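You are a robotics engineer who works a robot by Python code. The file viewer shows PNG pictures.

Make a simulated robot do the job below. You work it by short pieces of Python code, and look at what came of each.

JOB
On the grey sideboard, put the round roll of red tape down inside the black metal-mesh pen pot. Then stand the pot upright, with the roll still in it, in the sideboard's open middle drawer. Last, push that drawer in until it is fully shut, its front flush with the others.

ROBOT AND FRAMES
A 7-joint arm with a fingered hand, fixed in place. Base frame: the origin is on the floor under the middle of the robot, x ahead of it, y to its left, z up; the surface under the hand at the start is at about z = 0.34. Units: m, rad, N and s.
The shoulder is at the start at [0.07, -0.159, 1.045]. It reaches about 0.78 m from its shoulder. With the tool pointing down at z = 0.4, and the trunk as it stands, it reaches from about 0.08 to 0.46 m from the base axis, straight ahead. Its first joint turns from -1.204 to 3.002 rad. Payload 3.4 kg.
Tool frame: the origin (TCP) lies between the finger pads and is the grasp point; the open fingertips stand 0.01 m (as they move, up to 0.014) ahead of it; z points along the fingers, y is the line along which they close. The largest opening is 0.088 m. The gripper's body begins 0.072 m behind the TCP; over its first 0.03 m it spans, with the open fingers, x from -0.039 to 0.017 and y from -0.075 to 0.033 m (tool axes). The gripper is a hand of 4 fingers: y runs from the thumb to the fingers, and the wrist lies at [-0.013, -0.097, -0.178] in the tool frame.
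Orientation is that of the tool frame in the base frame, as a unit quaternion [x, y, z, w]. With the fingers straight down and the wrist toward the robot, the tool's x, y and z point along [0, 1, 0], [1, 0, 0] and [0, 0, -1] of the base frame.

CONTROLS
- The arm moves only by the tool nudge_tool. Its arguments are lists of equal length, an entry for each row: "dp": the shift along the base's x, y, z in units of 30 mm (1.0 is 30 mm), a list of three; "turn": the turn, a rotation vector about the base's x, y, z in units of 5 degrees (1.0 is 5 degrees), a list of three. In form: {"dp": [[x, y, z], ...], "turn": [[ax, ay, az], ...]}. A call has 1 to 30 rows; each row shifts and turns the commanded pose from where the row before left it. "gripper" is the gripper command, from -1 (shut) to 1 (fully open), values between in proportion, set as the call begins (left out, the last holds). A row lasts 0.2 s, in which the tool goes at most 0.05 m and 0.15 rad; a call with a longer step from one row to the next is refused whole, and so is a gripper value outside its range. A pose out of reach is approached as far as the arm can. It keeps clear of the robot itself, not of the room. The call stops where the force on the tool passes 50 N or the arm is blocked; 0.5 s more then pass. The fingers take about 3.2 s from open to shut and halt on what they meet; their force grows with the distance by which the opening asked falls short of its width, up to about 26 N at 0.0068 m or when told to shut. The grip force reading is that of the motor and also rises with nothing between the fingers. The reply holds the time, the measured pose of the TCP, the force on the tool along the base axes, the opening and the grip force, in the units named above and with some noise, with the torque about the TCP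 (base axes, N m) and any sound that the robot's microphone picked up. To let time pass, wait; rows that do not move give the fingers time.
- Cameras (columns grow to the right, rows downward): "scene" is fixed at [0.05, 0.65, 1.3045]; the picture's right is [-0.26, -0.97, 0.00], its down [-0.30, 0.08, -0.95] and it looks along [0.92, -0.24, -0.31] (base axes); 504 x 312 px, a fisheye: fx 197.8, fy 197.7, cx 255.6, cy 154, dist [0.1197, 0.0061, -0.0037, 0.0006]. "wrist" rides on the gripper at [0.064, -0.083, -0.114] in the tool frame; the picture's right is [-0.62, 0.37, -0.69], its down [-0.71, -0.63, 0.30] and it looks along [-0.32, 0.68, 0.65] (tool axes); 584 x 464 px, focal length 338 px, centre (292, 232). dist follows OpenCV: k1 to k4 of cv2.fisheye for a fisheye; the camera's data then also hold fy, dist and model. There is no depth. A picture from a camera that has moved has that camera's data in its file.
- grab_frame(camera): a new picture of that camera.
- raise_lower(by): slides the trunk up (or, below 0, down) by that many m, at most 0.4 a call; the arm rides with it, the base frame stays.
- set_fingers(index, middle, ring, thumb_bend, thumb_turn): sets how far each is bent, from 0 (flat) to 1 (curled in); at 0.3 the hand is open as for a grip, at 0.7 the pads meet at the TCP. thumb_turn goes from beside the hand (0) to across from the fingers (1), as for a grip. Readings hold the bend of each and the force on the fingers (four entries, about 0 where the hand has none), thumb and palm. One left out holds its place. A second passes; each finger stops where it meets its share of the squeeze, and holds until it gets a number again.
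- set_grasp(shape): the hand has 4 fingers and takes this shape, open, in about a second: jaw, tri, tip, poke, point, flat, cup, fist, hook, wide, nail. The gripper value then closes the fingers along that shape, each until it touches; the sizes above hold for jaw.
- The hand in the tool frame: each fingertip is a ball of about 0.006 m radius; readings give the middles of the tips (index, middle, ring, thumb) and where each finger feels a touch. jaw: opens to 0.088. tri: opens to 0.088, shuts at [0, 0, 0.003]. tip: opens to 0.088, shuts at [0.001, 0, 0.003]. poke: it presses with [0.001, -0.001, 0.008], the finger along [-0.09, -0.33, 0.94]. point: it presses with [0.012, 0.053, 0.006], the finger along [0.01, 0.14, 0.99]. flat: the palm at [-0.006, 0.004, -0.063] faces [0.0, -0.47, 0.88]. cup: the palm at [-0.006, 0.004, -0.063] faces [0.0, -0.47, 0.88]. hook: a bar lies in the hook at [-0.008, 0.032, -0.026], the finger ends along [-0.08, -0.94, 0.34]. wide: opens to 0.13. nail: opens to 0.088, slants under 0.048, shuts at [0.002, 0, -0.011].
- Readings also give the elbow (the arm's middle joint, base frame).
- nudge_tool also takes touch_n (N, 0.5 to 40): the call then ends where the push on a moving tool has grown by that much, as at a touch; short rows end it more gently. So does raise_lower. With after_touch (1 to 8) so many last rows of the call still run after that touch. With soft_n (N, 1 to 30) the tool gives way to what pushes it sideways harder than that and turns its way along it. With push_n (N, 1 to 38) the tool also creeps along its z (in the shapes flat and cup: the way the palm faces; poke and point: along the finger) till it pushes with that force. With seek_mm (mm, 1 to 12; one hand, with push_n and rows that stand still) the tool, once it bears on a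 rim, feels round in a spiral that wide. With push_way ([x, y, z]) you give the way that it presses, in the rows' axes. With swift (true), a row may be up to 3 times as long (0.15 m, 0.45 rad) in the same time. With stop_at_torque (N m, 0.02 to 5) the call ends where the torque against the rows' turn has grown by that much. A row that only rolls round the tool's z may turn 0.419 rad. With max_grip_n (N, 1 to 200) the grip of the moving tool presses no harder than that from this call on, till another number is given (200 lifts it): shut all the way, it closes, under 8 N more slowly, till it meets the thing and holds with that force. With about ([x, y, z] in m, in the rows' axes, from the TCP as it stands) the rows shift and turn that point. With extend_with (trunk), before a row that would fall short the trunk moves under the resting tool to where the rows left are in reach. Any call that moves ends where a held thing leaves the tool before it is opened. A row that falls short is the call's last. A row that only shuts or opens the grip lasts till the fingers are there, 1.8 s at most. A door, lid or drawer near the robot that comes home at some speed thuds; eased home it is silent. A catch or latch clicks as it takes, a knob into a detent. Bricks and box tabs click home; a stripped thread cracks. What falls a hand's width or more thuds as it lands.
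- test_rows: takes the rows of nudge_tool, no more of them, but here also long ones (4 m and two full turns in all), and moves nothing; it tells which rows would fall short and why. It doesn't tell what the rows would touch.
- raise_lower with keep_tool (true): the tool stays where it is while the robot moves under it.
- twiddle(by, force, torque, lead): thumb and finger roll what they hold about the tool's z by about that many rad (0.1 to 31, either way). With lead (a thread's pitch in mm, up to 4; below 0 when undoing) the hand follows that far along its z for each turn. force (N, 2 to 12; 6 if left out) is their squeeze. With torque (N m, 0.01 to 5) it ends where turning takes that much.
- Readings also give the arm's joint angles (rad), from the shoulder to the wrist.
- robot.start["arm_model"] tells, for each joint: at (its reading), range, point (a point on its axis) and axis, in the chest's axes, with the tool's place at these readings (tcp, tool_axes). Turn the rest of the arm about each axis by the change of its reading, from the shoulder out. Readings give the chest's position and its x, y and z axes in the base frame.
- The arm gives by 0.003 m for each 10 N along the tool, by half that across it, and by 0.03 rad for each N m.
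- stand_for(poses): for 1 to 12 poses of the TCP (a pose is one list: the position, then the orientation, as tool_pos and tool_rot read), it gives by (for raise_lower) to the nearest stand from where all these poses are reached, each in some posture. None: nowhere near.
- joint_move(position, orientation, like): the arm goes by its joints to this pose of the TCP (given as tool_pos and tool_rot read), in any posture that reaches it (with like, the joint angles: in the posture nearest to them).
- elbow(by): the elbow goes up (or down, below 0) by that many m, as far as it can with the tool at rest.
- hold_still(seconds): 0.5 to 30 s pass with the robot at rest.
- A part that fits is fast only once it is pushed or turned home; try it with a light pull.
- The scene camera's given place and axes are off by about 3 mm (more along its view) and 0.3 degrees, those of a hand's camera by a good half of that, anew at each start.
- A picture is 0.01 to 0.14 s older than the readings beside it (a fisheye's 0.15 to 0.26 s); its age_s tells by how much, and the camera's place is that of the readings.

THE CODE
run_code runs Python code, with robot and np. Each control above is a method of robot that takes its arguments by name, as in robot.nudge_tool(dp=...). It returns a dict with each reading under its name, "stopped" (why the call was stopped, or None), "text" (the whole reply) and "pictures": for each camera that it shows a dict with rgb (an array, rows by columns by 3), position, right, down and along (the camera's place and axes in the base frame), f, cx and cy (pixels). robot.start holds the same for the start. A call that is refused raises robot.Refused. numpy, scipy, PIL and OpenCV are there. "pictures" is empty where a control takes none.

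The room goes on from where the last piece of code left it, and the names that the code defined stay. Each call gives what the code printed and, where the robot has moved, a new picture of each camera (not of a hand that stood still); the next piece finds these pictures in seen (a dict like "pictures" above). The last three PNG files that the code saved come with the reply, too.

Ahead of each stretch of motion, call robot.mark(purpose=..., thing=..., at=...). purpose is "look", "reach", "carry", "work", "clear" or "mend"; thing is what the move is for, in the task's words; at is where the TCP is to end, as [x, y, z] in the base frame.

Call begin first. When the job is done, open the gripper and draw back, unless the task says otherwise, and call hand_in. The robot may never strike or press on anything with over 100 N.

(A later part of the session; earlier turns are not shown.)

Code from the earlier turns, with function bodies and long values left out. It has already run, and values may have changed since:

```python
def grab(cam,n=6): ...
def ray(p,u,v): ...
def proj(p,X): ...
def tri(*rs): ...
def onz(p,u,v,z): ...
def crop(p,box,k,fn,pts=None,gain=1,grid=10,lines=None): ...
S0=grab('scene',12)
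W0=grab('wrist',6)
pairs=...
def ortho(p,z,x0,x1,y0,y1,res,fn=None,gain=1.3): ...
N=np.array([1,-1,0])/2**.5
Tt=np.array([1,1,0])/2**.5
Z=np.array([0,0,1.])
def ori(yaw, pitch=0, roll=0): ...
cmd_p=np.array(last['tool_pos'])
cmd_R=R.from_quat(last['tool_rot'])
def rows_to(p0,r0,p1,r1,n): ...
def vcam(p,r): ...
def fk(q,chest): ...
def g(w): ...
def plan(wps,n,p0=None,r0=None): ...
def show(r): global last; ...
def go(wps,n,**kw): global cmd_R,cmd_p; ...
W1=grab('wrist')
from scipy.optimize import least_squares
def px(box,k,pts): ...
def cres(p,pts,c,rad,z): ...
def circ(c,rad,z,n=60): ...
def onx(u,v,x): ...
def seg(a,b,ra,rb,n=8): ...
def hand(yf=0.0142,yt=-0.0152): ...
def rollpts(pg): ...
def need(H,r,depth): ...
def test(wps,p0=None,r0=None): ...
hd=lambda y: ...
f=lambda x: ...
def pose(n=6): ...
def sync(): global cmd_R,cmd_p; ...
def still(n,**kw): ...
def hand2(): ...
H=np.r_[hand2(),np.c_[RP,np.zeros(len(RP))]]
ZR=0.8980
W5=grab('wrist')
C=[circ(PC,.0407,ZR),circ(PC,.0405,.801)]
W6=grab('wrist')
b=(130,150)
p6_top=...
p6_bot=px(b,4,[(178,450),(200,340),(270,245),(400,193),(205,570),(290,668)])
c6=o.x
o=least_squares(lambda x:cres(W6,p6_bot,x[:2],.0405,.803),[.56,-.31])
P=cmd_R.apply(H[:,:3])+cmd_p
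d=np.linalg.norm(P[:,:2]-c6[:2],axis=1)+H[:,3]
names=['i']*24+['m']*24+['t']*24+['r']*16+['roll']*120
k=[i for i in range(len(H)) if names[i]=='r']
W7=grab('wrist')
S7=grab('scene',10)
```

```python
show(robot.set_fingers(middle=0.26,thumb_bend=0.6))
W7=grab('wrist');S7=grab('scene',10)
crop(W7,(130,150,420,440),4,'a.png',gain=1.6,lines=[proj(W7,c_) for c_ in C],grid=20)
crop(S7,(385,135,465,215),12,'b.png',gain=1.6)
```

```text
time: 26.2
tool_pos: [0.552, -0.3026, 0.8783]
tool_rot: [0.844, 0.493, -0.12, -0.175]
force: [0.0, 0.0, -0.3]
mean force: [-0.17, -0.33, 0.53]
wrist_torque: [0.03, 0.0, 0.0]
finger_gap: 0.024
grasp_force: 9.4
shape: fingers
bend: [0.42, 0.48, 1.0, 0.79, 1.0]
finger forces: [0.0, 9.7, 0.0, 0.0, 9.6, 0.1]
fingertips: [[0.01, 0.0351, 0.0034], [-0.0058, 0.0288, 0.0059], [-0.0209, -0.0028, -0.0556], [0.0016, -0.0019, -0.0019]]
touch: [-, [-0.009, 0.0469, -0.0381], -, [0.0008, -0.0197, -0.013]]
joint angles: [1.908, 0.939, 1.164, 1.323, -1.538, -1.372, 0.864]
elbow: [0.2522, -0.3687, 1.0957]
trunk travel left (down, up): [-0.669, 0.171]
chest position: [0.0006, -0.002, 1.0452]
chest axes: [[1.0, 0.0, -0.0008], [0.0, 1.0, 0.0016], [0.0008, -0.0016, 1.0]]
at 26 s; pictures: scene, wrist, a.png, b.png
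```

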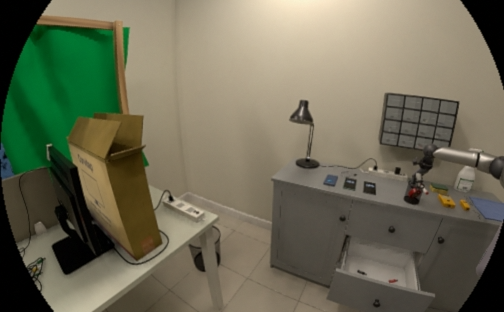

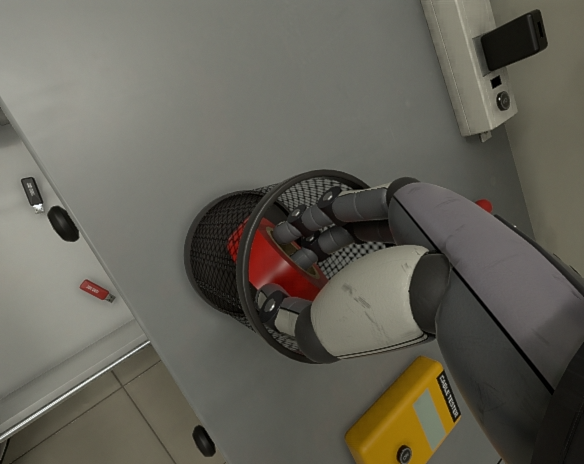

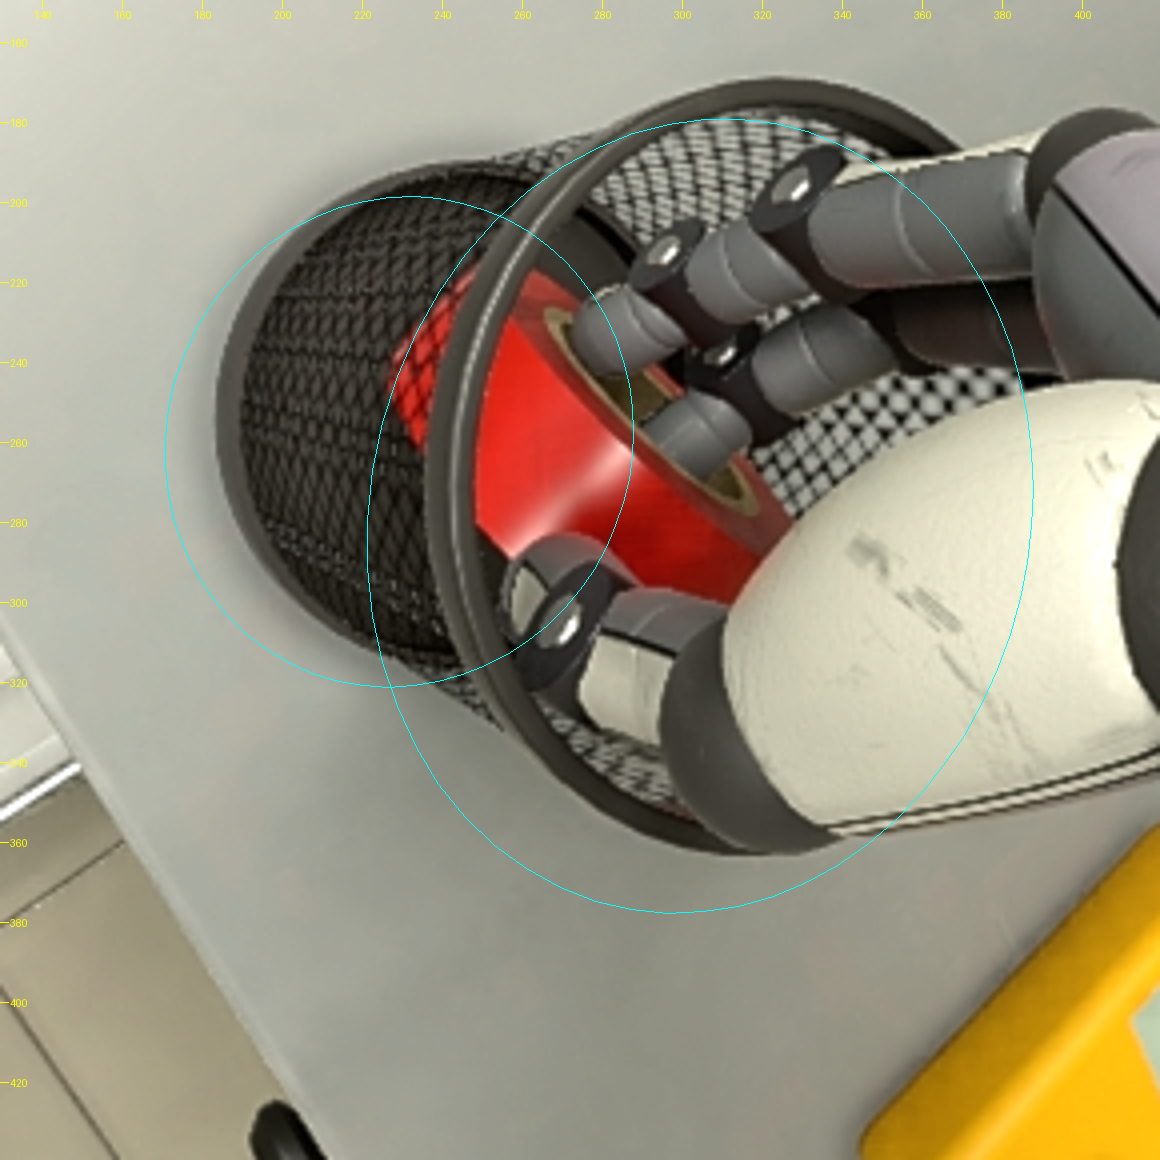

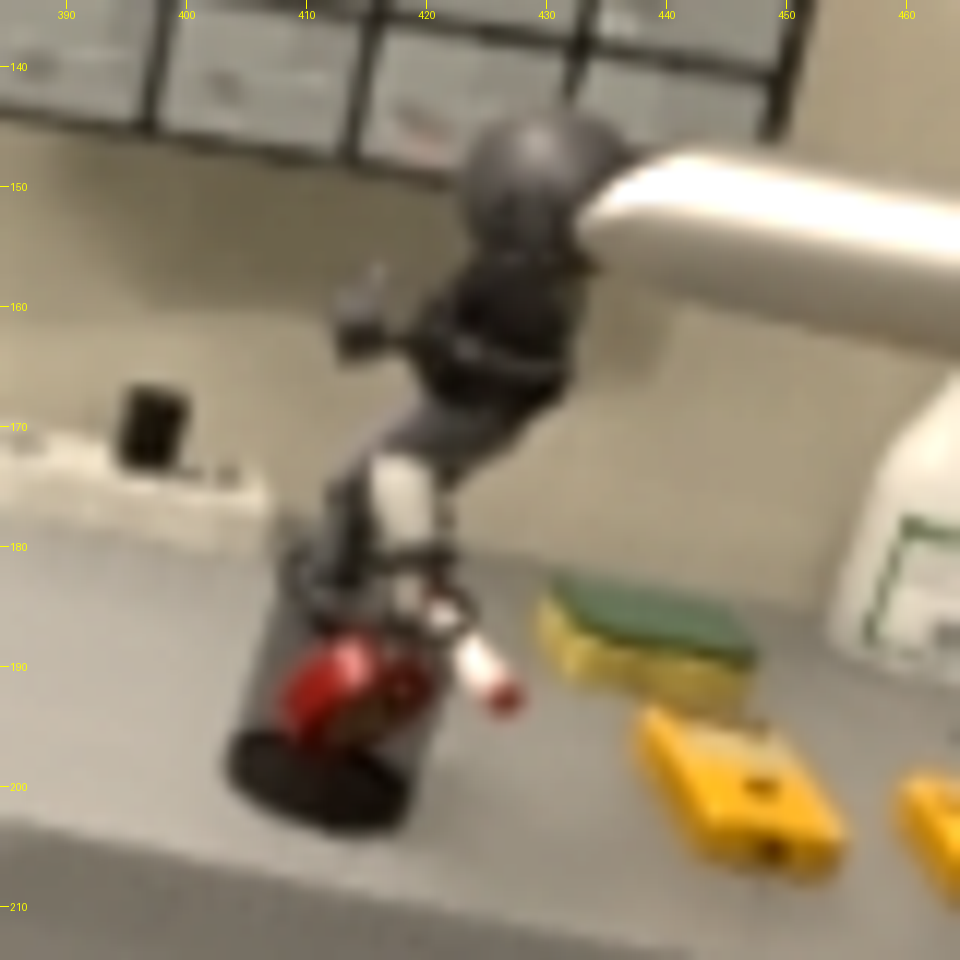

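```python
robot.mark(purpose='mend',thing='roll of red tape',at=[0.552,-0.303,0.878])
show(robot.set_fingers(middle=0.42,thumb_bend=0.92))
W7=grab('wrist');S7=grab('scene',10)
crop(W7,(130,150,420,440),4,'a.png',gain=1.6,lines=[proj(W7,c_) for c_ in C],grid=20)
crop(S7,(385,135,465,215),12,'b.png',gain=1.6)
```

```text
time: 27.7
tool_pos: [0.5519, -0.3025, 0.8784]
tool_rot: [0.844, 0.493, -0.12, -0.174]
force: [-0.4, 0.3, -0.4]
mean force: [-0.37, 0.27, -0.02]
wrist_torque: [0.01, 0.0, 0.05]
finger_gap: 0.0171
grasp_force: 1.7
shape: fingers
bend: [0.41, 0.41, 1.0, 0.77, 1.0]
finger forces: [0.0, 1.7, 0.1, 0.1, 1.4, 0.1]
fingertips: [[0.0078, 0.0362, 0.0042], [-0.0081, 0.037, 0.0046], [-0.0209, -0.0028, -0.0556], [0.0017, 0.0057, -0.0031]]
touch: [-, [-0.0109, 0.0554, -0.0338], -, [0.0056, -0.0144, -0.0143]]
joint angles: [1.908, 0.939, 1.164, 1.325, -1.538, -1.372, 0.866]
elbow: [0.2508, -0.3688, 1.0947]
trunk travel left (down, up): [-0.669, 0.171]
chest position: [0.0006, -0.0019, 1.0452]
chest axes: [[1.0, 0.0, -0.0007], [0.0, 1.0, 0.0015], [0.0007, -0.0015, 1.0]]
at 28 s; pictures: scene, wrist, a.png, b.png
```

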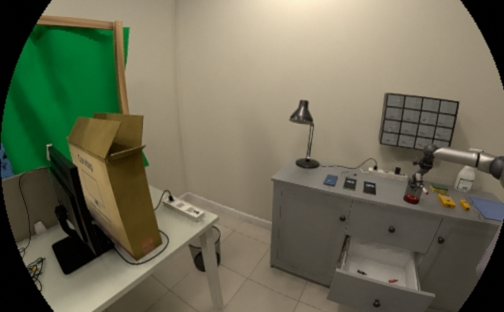

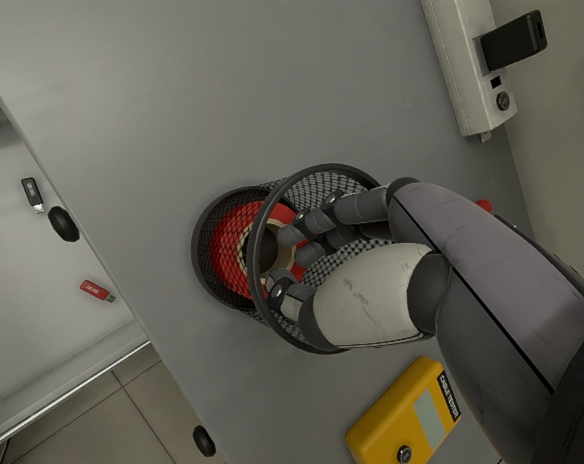

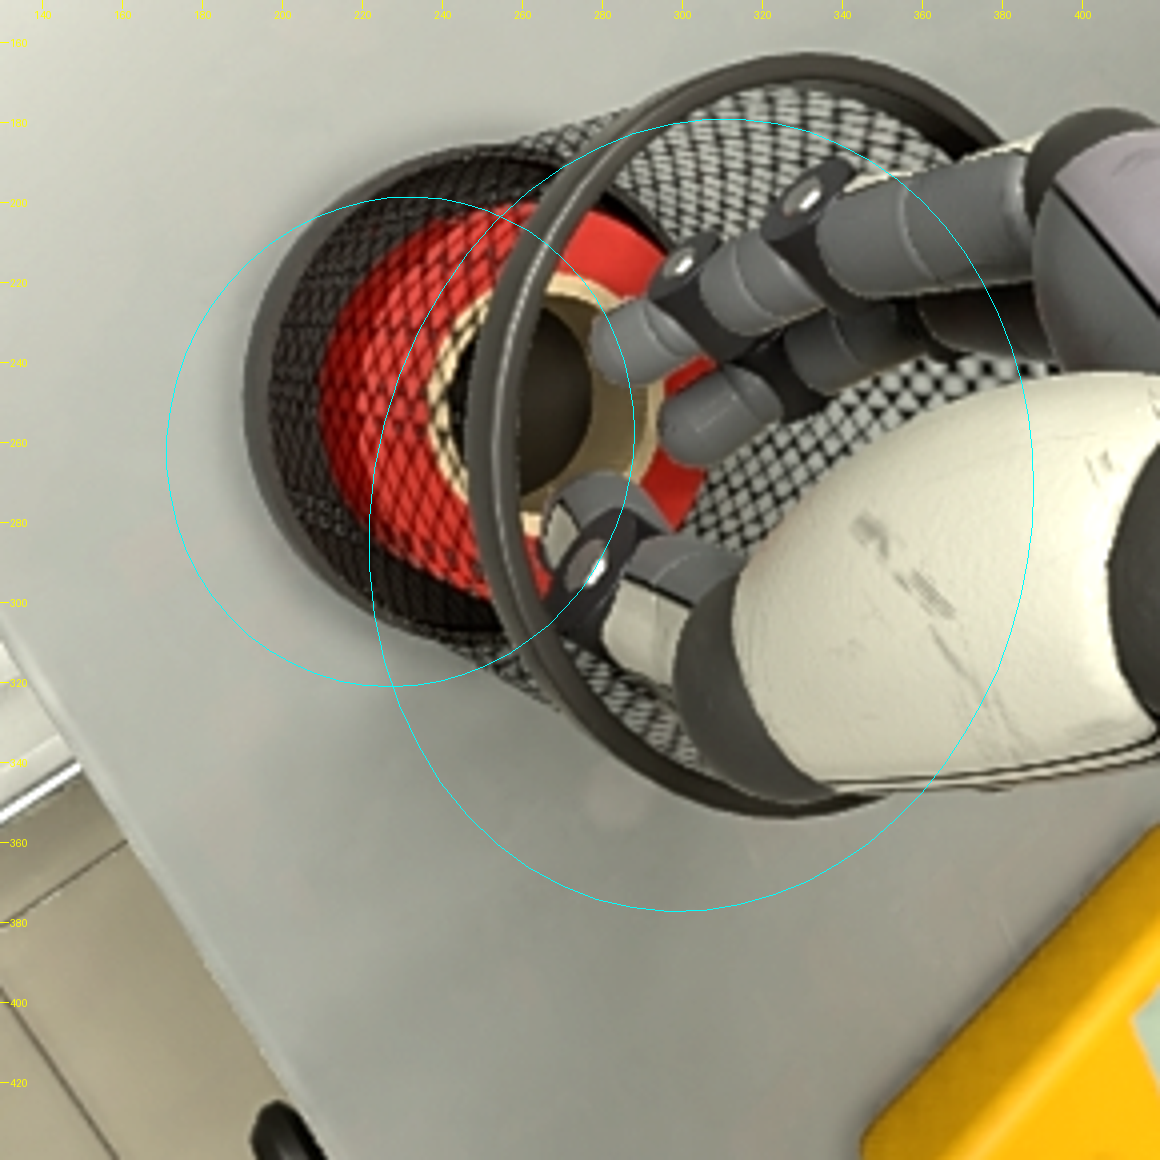

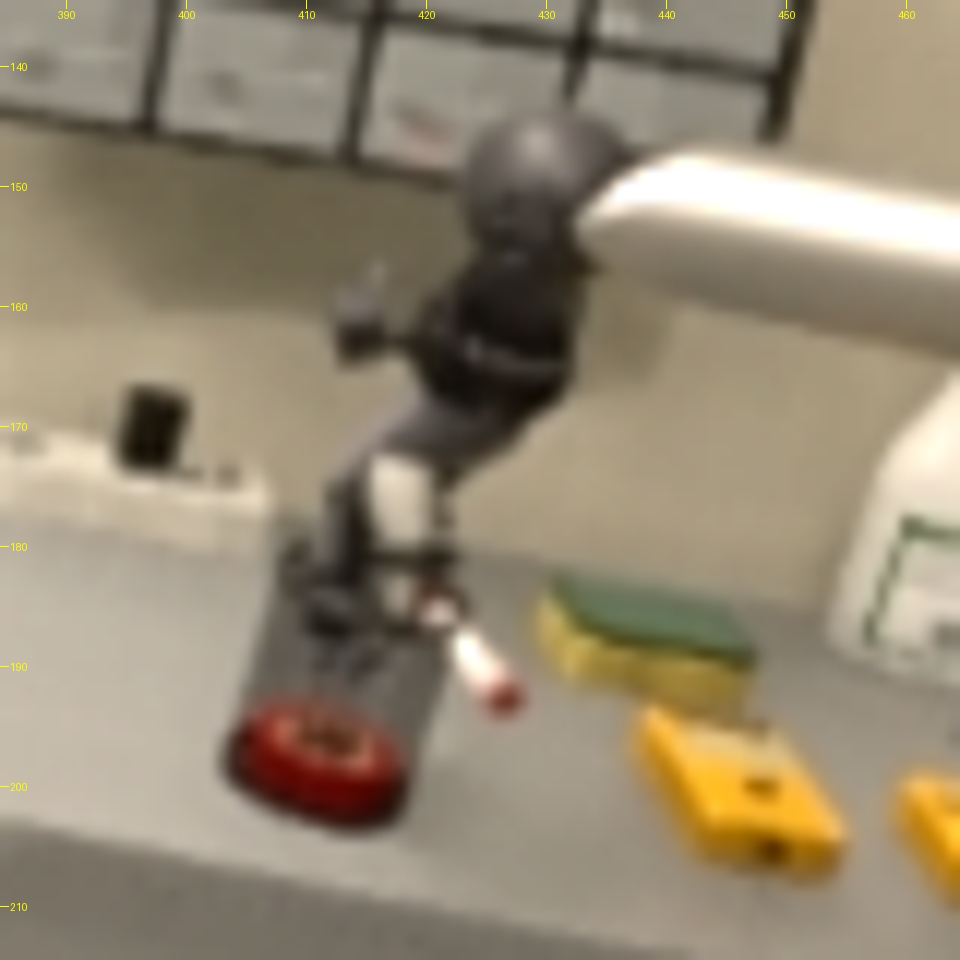

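```python
robot.mark(purpose='clear',thing='roll of red tape',at=[0.575,-0.318,0.935])
show(robot.set_fingers(index=0.55,middle=0.56))
W8=grab('wrist');S8=grab('scene',10)
crop(W8,(130,150,420,440),4,'a.png',gain=1.6,grid=20)
nt=lambda X:np.array([X@N,X@Tt,X[2]])
fromnt=lambda n,t,z:n*N+t*Tt+z*Z
print('usbR',*[nt(x) if i==0 else x for i,x in enumerate(tri(ray(W0,104.3,412.7),ray(W5,90.5,286)))])
print('usbB',*[nt(x) if i==0 else x for i,x in enumerate(tri(ray(W0,103,333),ray(W5,35,198)))])
print('knobTop',nt(tri(ray(W0,176.5,355),ray(W5,66,227))[0]))
print('knobR',nt(tri(ray(W1,16.5,394.5),ray(W5,183.3,410))[0]))
for k,(a,b) in pairs.items(): print(k,nt(tri(ray(S0,a[0],a[1]+1.2),ray(W0,*b))[0]))
for nm,q in [('TL front',(335.3,270.3)),('TR front',(434.5,297)),('TR back',(434.3,293.3))]: print(nm,nt(onz(S0,q[0],q[1]+1.2,0.54)))
ortho(W0,0.343,0.2,0.8,-0.45,0.2,0.0006,'b.png')
```

```text
time: 28.9
tool_pos: [0.552, -0.3025, 0.8784]
tool_rot: [0.844, 0.493, -0.12, -0.174]
force: [-0.6, 0.4, 0.4]
mean force: [-0.03, -0.08, 0.06]
wrist_torque: [0.01, 0.01, -0.04]
finger_gap: 0.0019
grasp_force: 0.2
shape: fingers
bend: [0.52, 0.55, 1.0, 0.79, 1.0]
finger forces: [0.0, 0.1, 0.0, 0.0, 0.0, 0.0]
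fingertips: [[0.0057, 0.0248, 0.0051], [-0.0088, 0.0216, 0.0041], [-0.0209, -0.0028, -0.0556], [0.004, 0.0118, -0.0043]]
joint angles: [1.908, 0.939, 1.164, 1.325, -1.538, -1.372, 0.866]
elbow: [0.2508, -0.3688, 1.0947]
trunk travel left (down, up): [-0.669, 0.171]
chest position: [0.0006, -0.0019, 1.0452]
chest axes: [[1.0, 0.0, -0.0008], [0.0, 1.0, 0.0016], [0.0008, -0.0016, 1.0]]
usbR [0.5029 0.1483 0.3446] [0.0005, 0.0005]
usbB [0.5058 0.3316 0.3456] [0.0005, 0.0005]
knobTop [0.5363 0.2518 0.6607]
knobR [ 0.5357 -0.0062  0.659 ]
knobL [0.5377 0.5124 0.6552]
knobTop [0.5373 0.2516 0.6585]
usbB [0.508  0.3311 0.3373]
usbR [0.5047 0.1464 0.3379]
markerEnd [0.748  0.0705 0.806 ]
markerCap [0.8652 0.0903 0.8028]
topdrawerBL [0.5628 0.4799 0.5396]
frontTL_back [0.2979 0.4778 0.5376]
floorBR [0.6227 0.0711 0.3498]
phone [0.6752 0.4017 0.8032]
phone2 [0.6757 0.5142 0.8053]
bank [0.6667 0.6246 0.8064]
TL front [0.2759 0.4786 0.54  ]
TR front [0.2735 0.0232 0.54  ]
TR back [0.2942 0.0209 0.54  ]
at 29 s; pictures: scene, wrist, a.png, b.png
```

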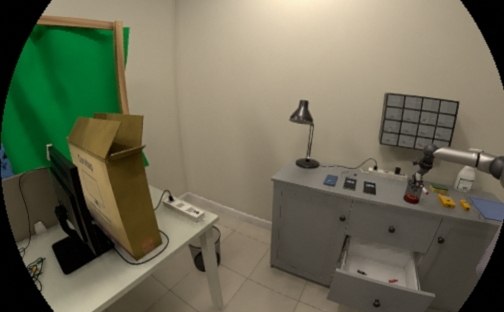

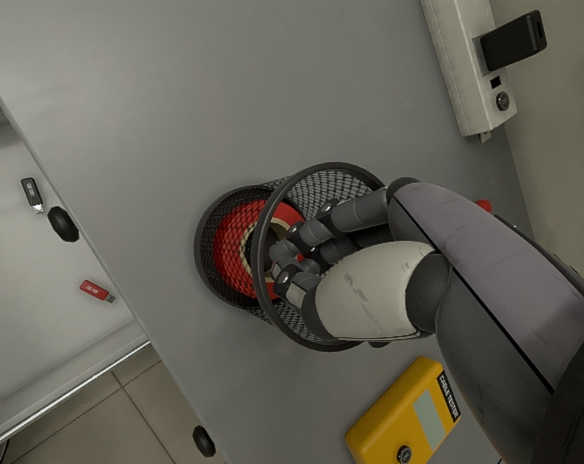

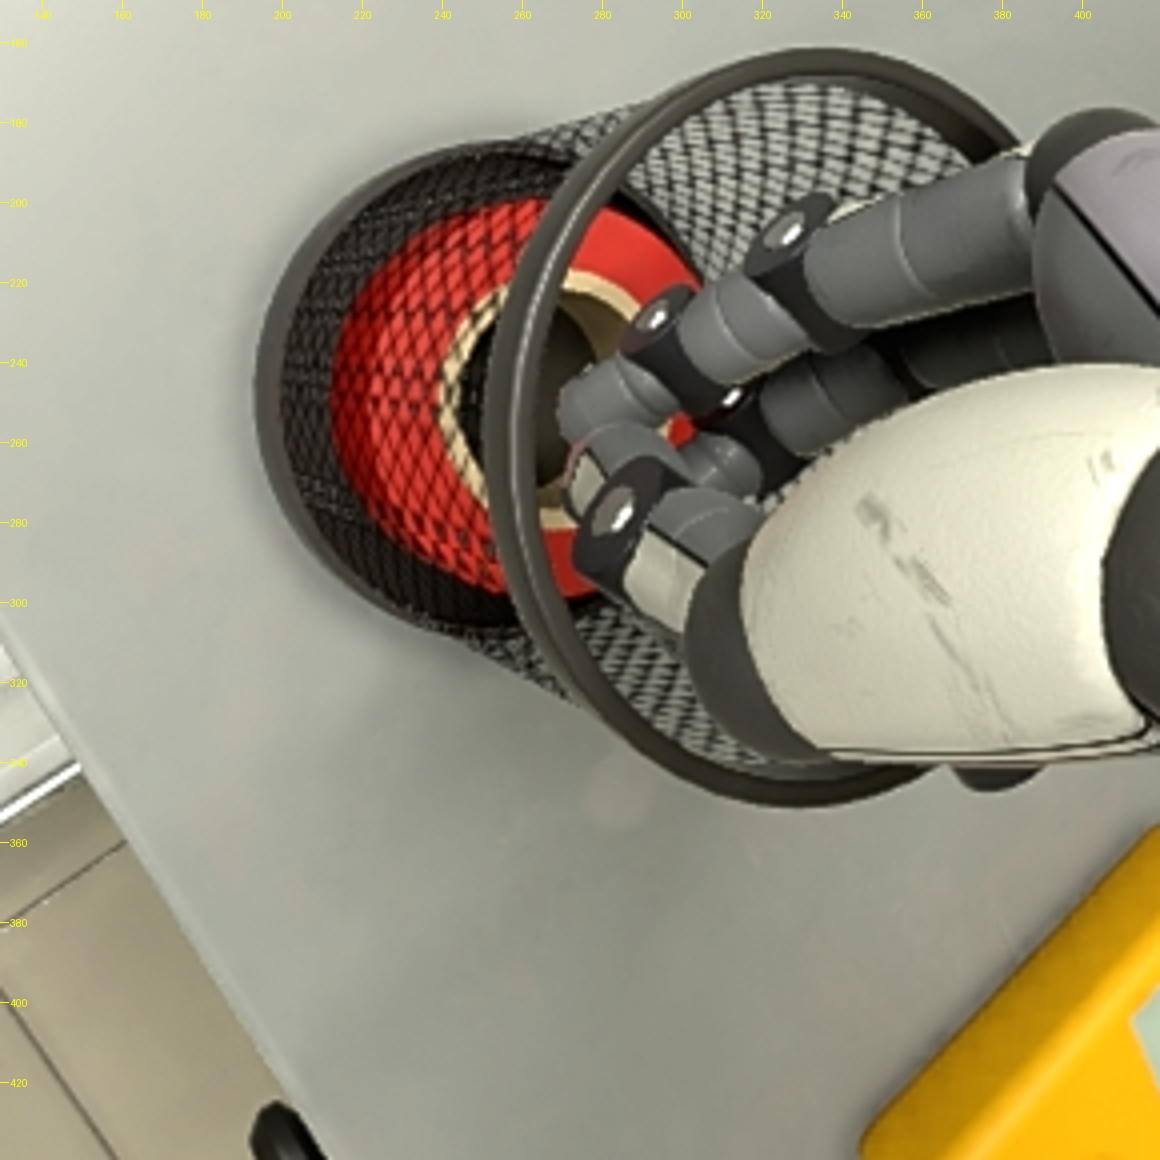

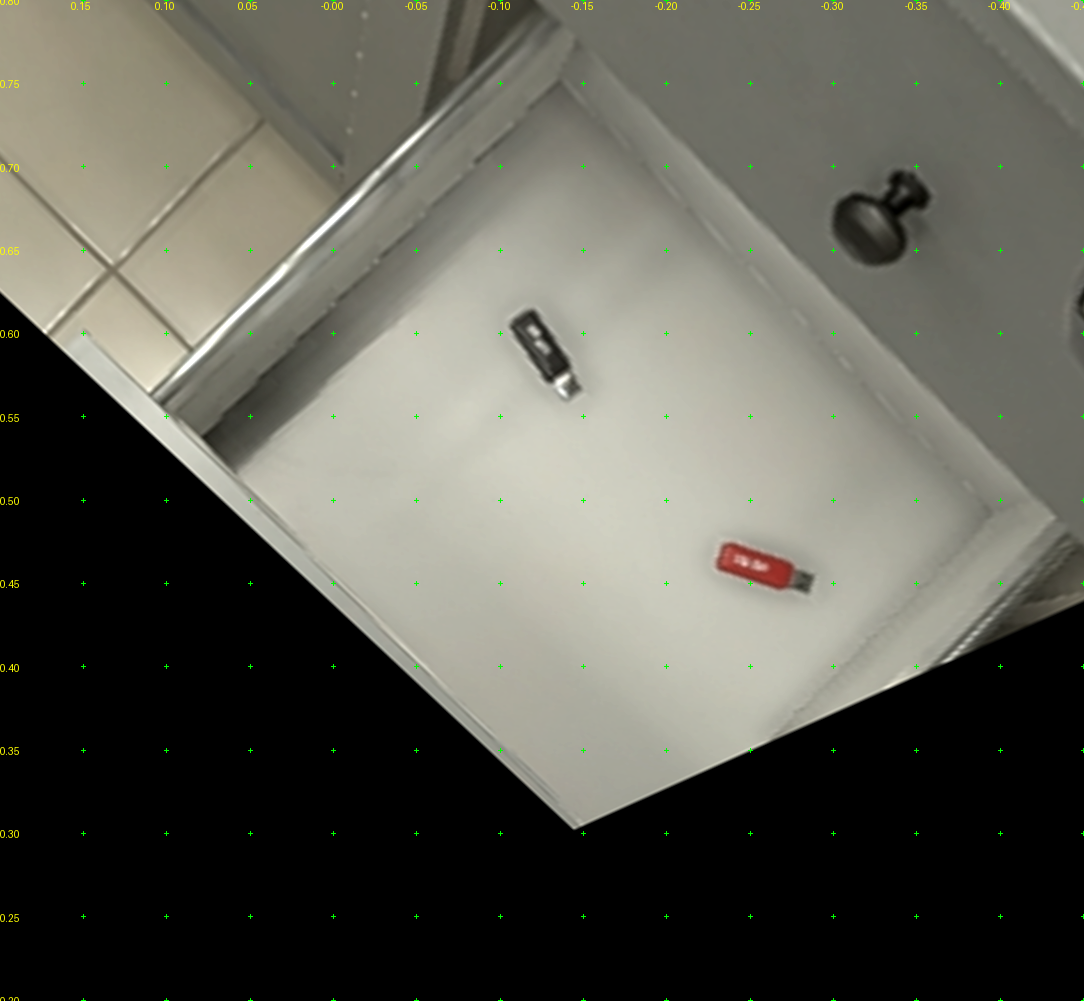

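```python
b=(130,150)
p8_top=px(b,4,[(820,47),(920,68),(1000,128),(700,82),(503,430),(520,320),(580,195),(525,580),(620,730),(800,806),(900,787)])
p8_bot=px(b,4,[(255,390),(275,285),(350,190),(470,141),(285,510),(370,598)])
o=least_squares(lambda x:cres(W8,p8_top,x[:2],x[2],ZR),[.56,-.31,.04]);print(o.x,np.abs(o.fun).max());PC=o.x[:2]
o=least_squares(lambda x:cres(W8,p8_bot,x[:2],.0405,.803),[.56,-.31]);print(o.x,np.abs(o.fun).max())
YP=-20;Rp=ori(YP,0)
GP=np.r_[PC,0.875]-Rp.apply([-0.004,0,0]);print(GP)
sync();p0=cmd_p.copy()
wps=[(p0+[0.001,-0.0005,.032],cmd_R),(np.r_[GP[:2],0.928],Rp)]
DP=fromnt(0.43,0.255,0.415)
print(test(wps+[(GP,Rp),(GP+[0,0,.04],Rp),(fromnt(0.43,0.24,0.92),ori(10,0)),(fromnt(0.43,0.255,0.70),ori(28,0))]))
print(robot.stand_for(poses=[list(DP)+list(ori(28).as_quat())])['text'])
```

```text
[ 0.5752 -0.3201  0.0407] 0.0003013167950911763
[ 0.5764 -0.3193] 0.0003546183364972963
[ 0.5766 -0.3164  0.875 ]
every row is in reach
fingertips at the last pose, as now bent (base frame): [[0.503, -0.106, 0.694], [0.507, -0.121, 0.695], [0.491, -0.143, 0.755], [0.492, -0.114, 0.704]]
by: -0.2
at 29 s; pictures: scene, wrist
```

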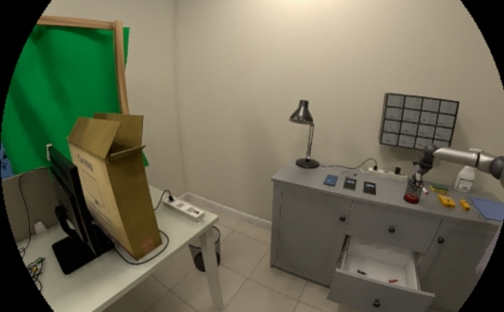

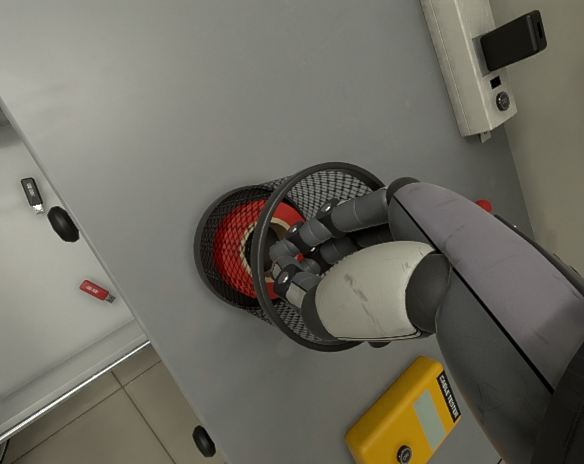

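```python
robot.mark(purpose='clear',thing='roll of red tape',at=wps[-1][0].round(3).tolist())
r=go(wps,9)
robot.mark(purpose='reach',thing='black metal-mesh pen pot',at=GP.round(3).tolist())
show(robot.set_grasp(shape='wide'))
W9=grab('wrist');S9=grab('scene',10)
C=[circ(PC,.0407,ZR),circ(PC,.0405,.801)]
crop(W9,(100,130,420,464),3,'a.png',gain=1.6,lines=[proj(W9,c_) for c_ in C],grid=20)
crop(S9,(385,135,465,215),12,'b.png',gain=1.6)
```

```text
time: 31.2
tool_pos: [0.5756, -0.3159, 0.9276]
tool_rot: [0.821, 0.571, -0.002, 0.0]
force: [-0.7, -0.1, 0.5]
wrist_torque: [0.0, 0.01, -0.01]
finger_gap: 0.0018
grasp_force: 0.0
shape: fingers
bend: [0.52, 0.56, 1.0, 0.79, 1.0]
finger forces: [0.0, 0.0, 0.0, 0.0, 0.1, 0.1]
fingertips: [[0.0057, 0.0248, 0.0051], [-0.0093, 0.0204, 0.0031], [-0.0209, -0.0028, -0.0556], [0.004, 0.0118, -0.0043]]
joint angles: [2.059, 1.108, 1.122, 1.618, -1.866, -1.134, 0.932]
elbow: [0.2062, -0.4014, 1.1088]
joints allow a turn about the tool's z of: [1.92, -1.745]
trunk travel left (down, up): [-0.669, 0.171]
chest position: [0.0004, -0.002, 1.0452]
chest axes: [[1.0, 0.0, -0.0006], [0.0, 1.0, 0.0016], [0.0006, -0.0016, 1.0]]
err [-0.001   0.0005 -0.0004] [-0.1314  0.1877 -0.3633]
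time: 32.1
tool_pos: [0.5757, -0.3161, 0.9274]
tool_rot: [0.821, 0.571, -0.002, 0.0]
force: [0.6, 0.0, -0.1]
wrist_torque: [-0.01, -0.02, -0.01]
finger_gap: 0.124
grasp_force: 0.0
shape: wide
bend: [0.16, 0.17, 0.21, 0.0, 1.0]
finger forces: [0.0, 0.1, 0.0, 0.0, 0.0, 0.0]
fingertips: [[0.0051, 0.0682, -0.0096], [-0.0098, 0.0692, -0.0102], [-0.0234, 0.0616, -0.0092], [0.0004, -0.0671, -0.0091]]
joint angles: [2.058, 1.108, 1.122, 1.618, -1.866, -1.133, 0.932]
elbow: [0.2078, -0.3985, 1.1058]
trunk travel left (down, up): [-0.669, 0.171]
chest position: [0.0004, -0.002, 1.0452]
chest axes: [[1.0, 0.0, -0.0006], [0.0, 1.0, 0.0016], [0.0006, -0.0016, 1.0]]
at 32 s; pictures: scene, wrist, a.png, b.png
```

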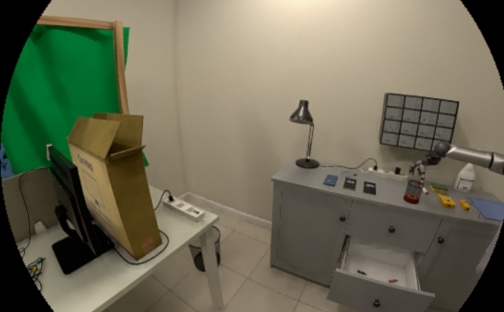

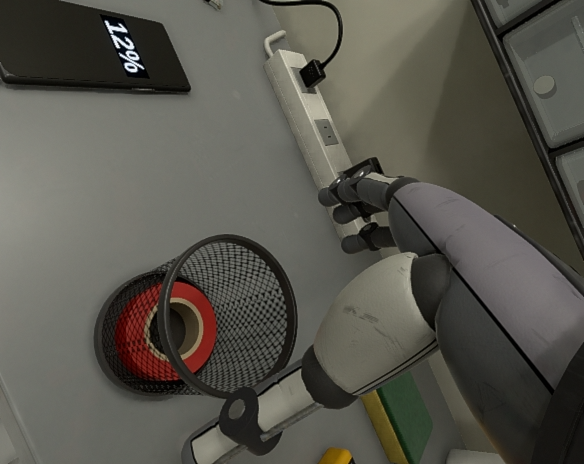

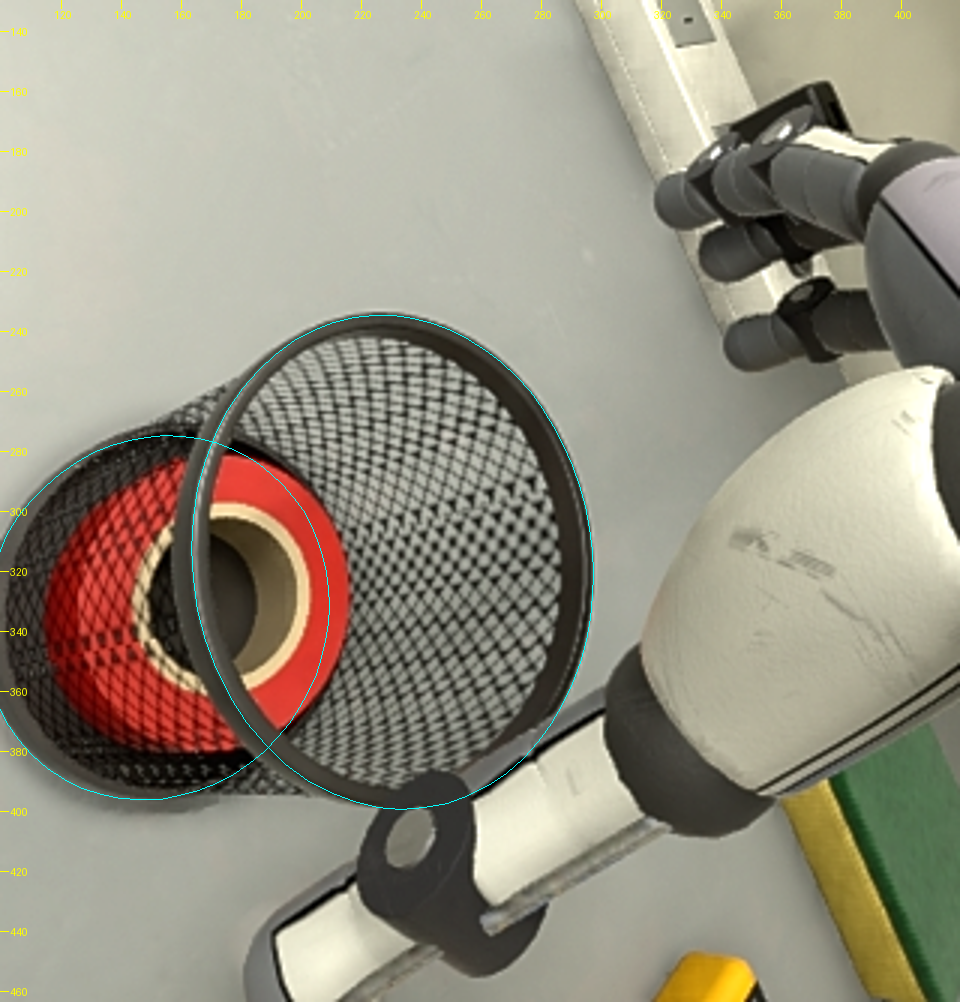

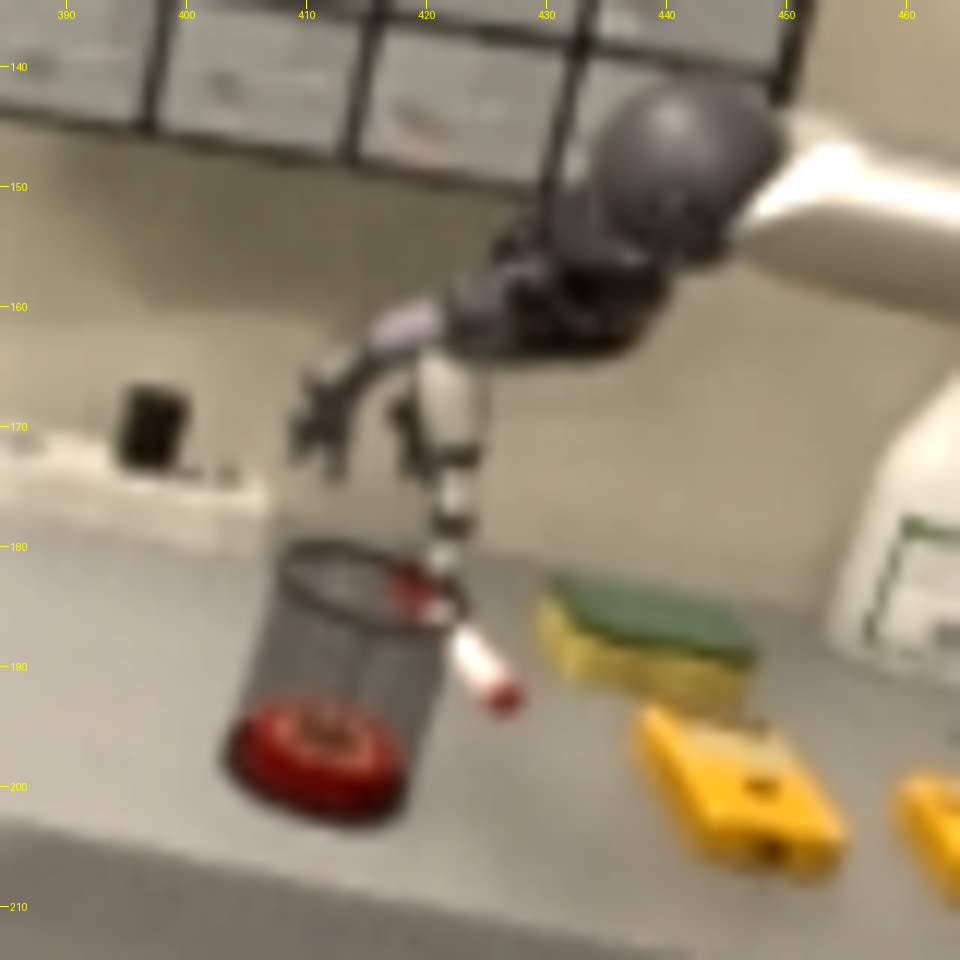

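```python
sync()
GP=np.r_[PC,0.884]-Rp.apply([-0.003,0,0])
r=go([(GP,Rp)],7,gripper=0.58)
W9=grab('wrist');S9=grab('scene',10)
crop(W9,(130,130,450,464),3,'a.png',gain=1.6,lines=[proj(W9,c_) for c_ in C],grid=20)
crop(S9,(385,135,465,215),12,'b.png',gain=1.6)
```

```text
time: 34.0
tool_pos: [0.5754, -0.3151, 0.8834]
tool_rot: [0.818, 0.575, 0.006, 0.0]
force: [0.5, 0.1, -0.1]
wrist_torque: [-0.04, -0.02, 0.0]
finger_gap: 0.1017
grasp_force: 0.1
shape: wide
bend: [0.25, 0.25, 0.24, 0.01, 0.99]
finger forces: [0.0, 0.0, 0.1, 0.1, 0.1, 0.1]
fingertips: [[0.0046, 0.0569, -0.0021], [-0.0091, 0.0589, -0.0013], [-0.023, 0.0582, -0.004], [-0.0002, -0.0572, -0.0019]]
joint angles: [1.957, 1.136, 1.126, 1.649, -1.95, -1.045, 0.99]
elbow: [0.2061, -0.4039, 1.0888]
joints allow a turn about the tool's z of: [1.92, -1.745]
trunk travel left (down, up): [-0.669, 0.171]
chest position: [0.0006, -0.0015, 1.0453]
chest axes: [[1.0, 0.0, -0.0006], [0.0, 1.0, 0.0017], [0.0006, -0.0017, 1.0]]
err [-0.0009  0.0022 -0.0006] [ 0.3944 -0.5633  0.2094]
at 34 s; pictures: scene, wrist, a.png, b.png
```

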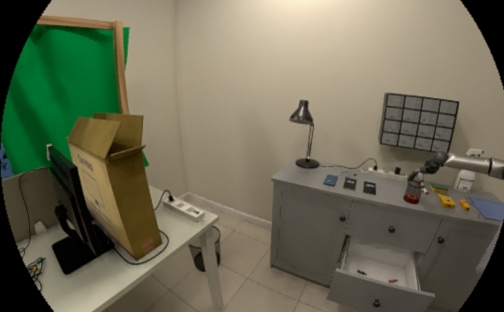

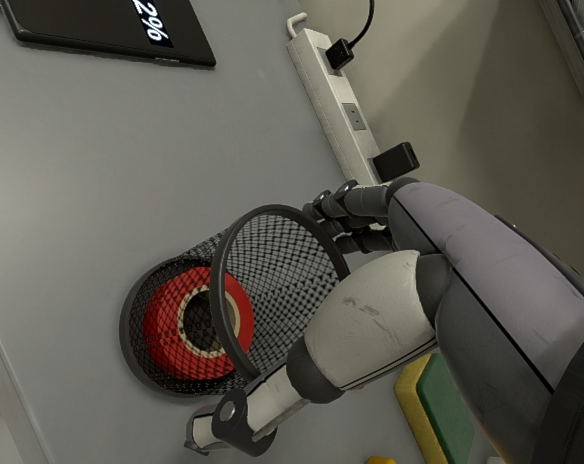

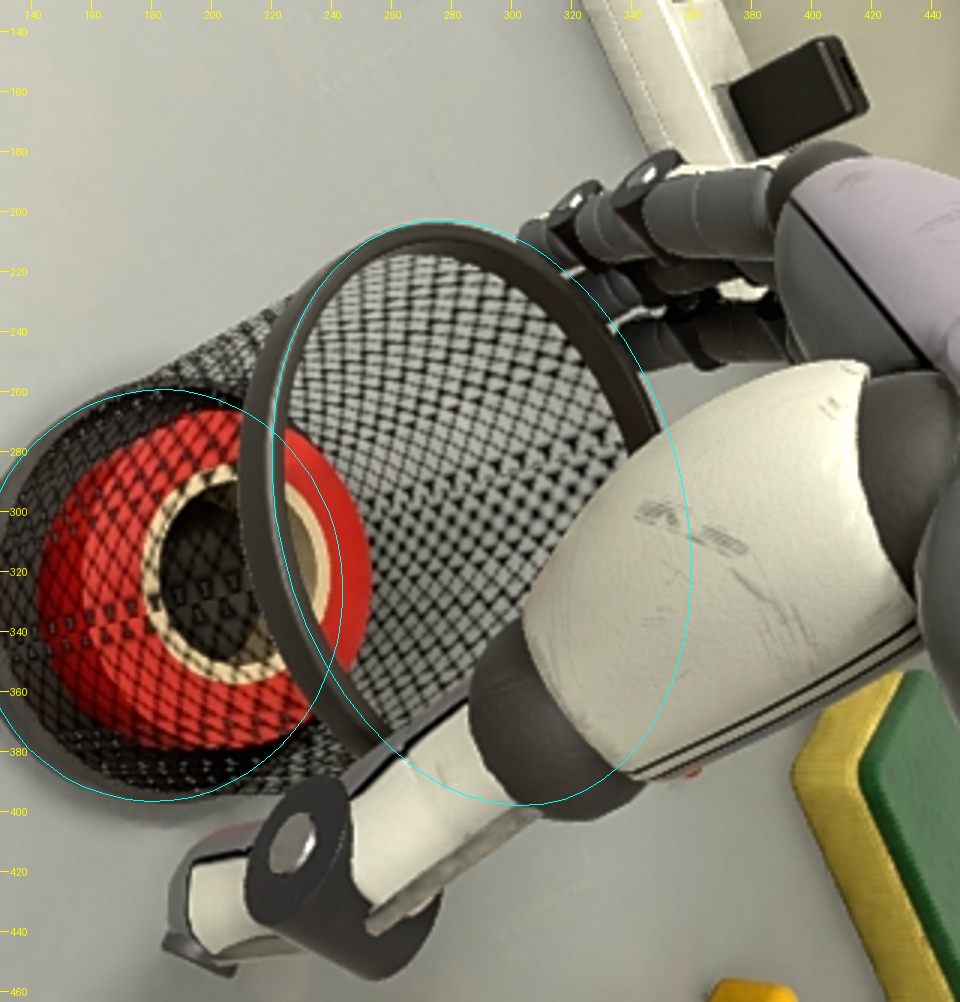

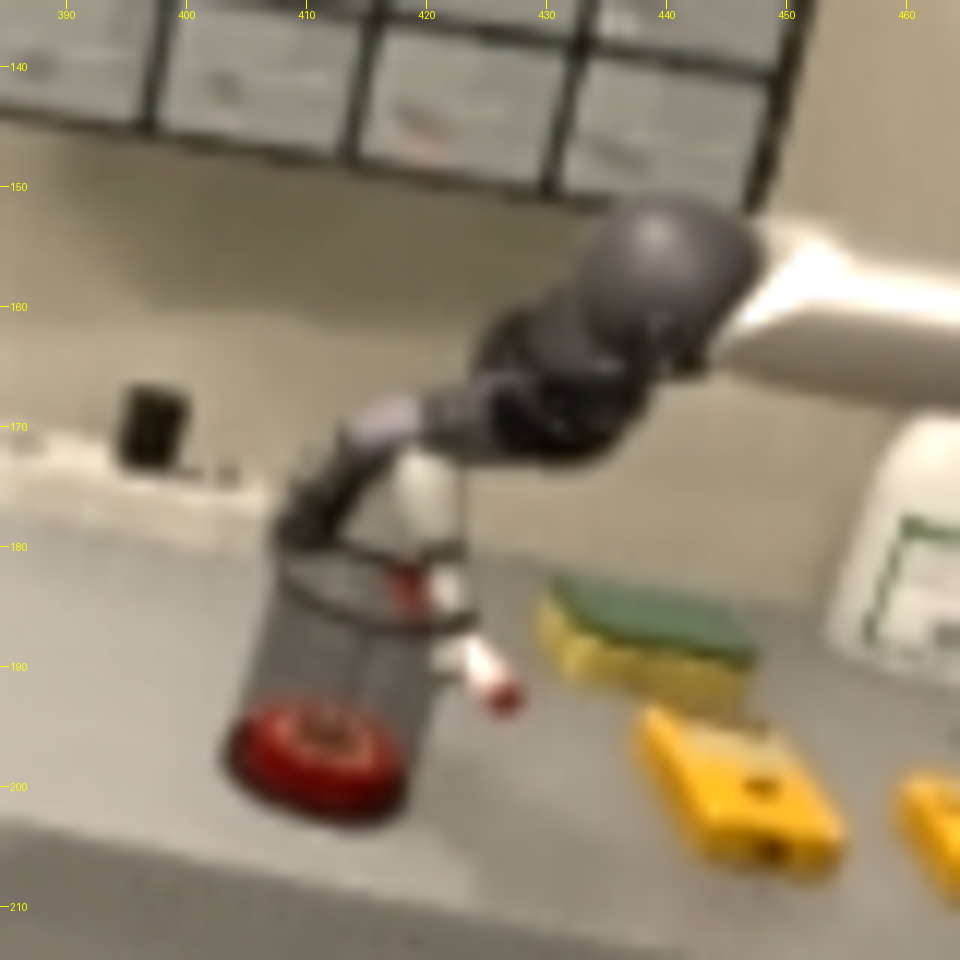

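```python
still(1,gripper=-1,max_grip_n=14)
W10=grab('wrist');S10=grab('scene',10)
crop(W10,(110,130,450,464),3,'a.png',gain=1.6,lines=[proj(W10,c_) for c_ in C],grid=20)
crop(S10,(385,135,465,215),12,'b.png',gain=1.6)
```

```text
time: 36.1
tool_pos: [0.5754, -0.3162, 0.8848]
tool_rot: [0.818, 0.575, 0.007, 0.001]
force: [1.3, 0.5, 1.9]
mean force: [-0.01, 0.09, 0.65]
wrist_torque: [-0.06, -0.07, -0.02]
finger_gap: 0.0775
grasp_force: 13.1
shape: wide
bend: [0.32, 0.35, 0.38, 0.34, 0.97]
finger forces: [6.9, 5.4, 1.5, 0.0, 13.2, 0.0]
fingertips: [[0.0048, 0.0483, 0.0011], [-0.0086, 0.0445, 0.0031], [-0.0233, 0.0407, 0.0012], [0.0012, -0.044, 0.0032]]
touch: [[0.0042, 0.0405, -0.0136], [-0.0089, 0.0415, 0.0026], [-0.0214, 0.0374, 0.0009], [0.0012, -0.036, -0.0143]]
joint angles: [1.957, 1.134, 1.126, 1.649, -1.951, -1.045, 0.99]
elbow: [0.2068, -0.3997, 1.0845]
joints allow a turn about the tool's z of: [1.92, -1.745]
trunk travel left (down, up): [-0.669, 0.171]
chest position: [0.0005, -0.0014, 1.0453]
chest axes: [[1.0, 0.0, -0.0004], [0.0, 1.0, 0.0016], [0.0004, -0.0016, 1.0]]
at 36 s; pictures: scene, wrist, a.png, b.png
```

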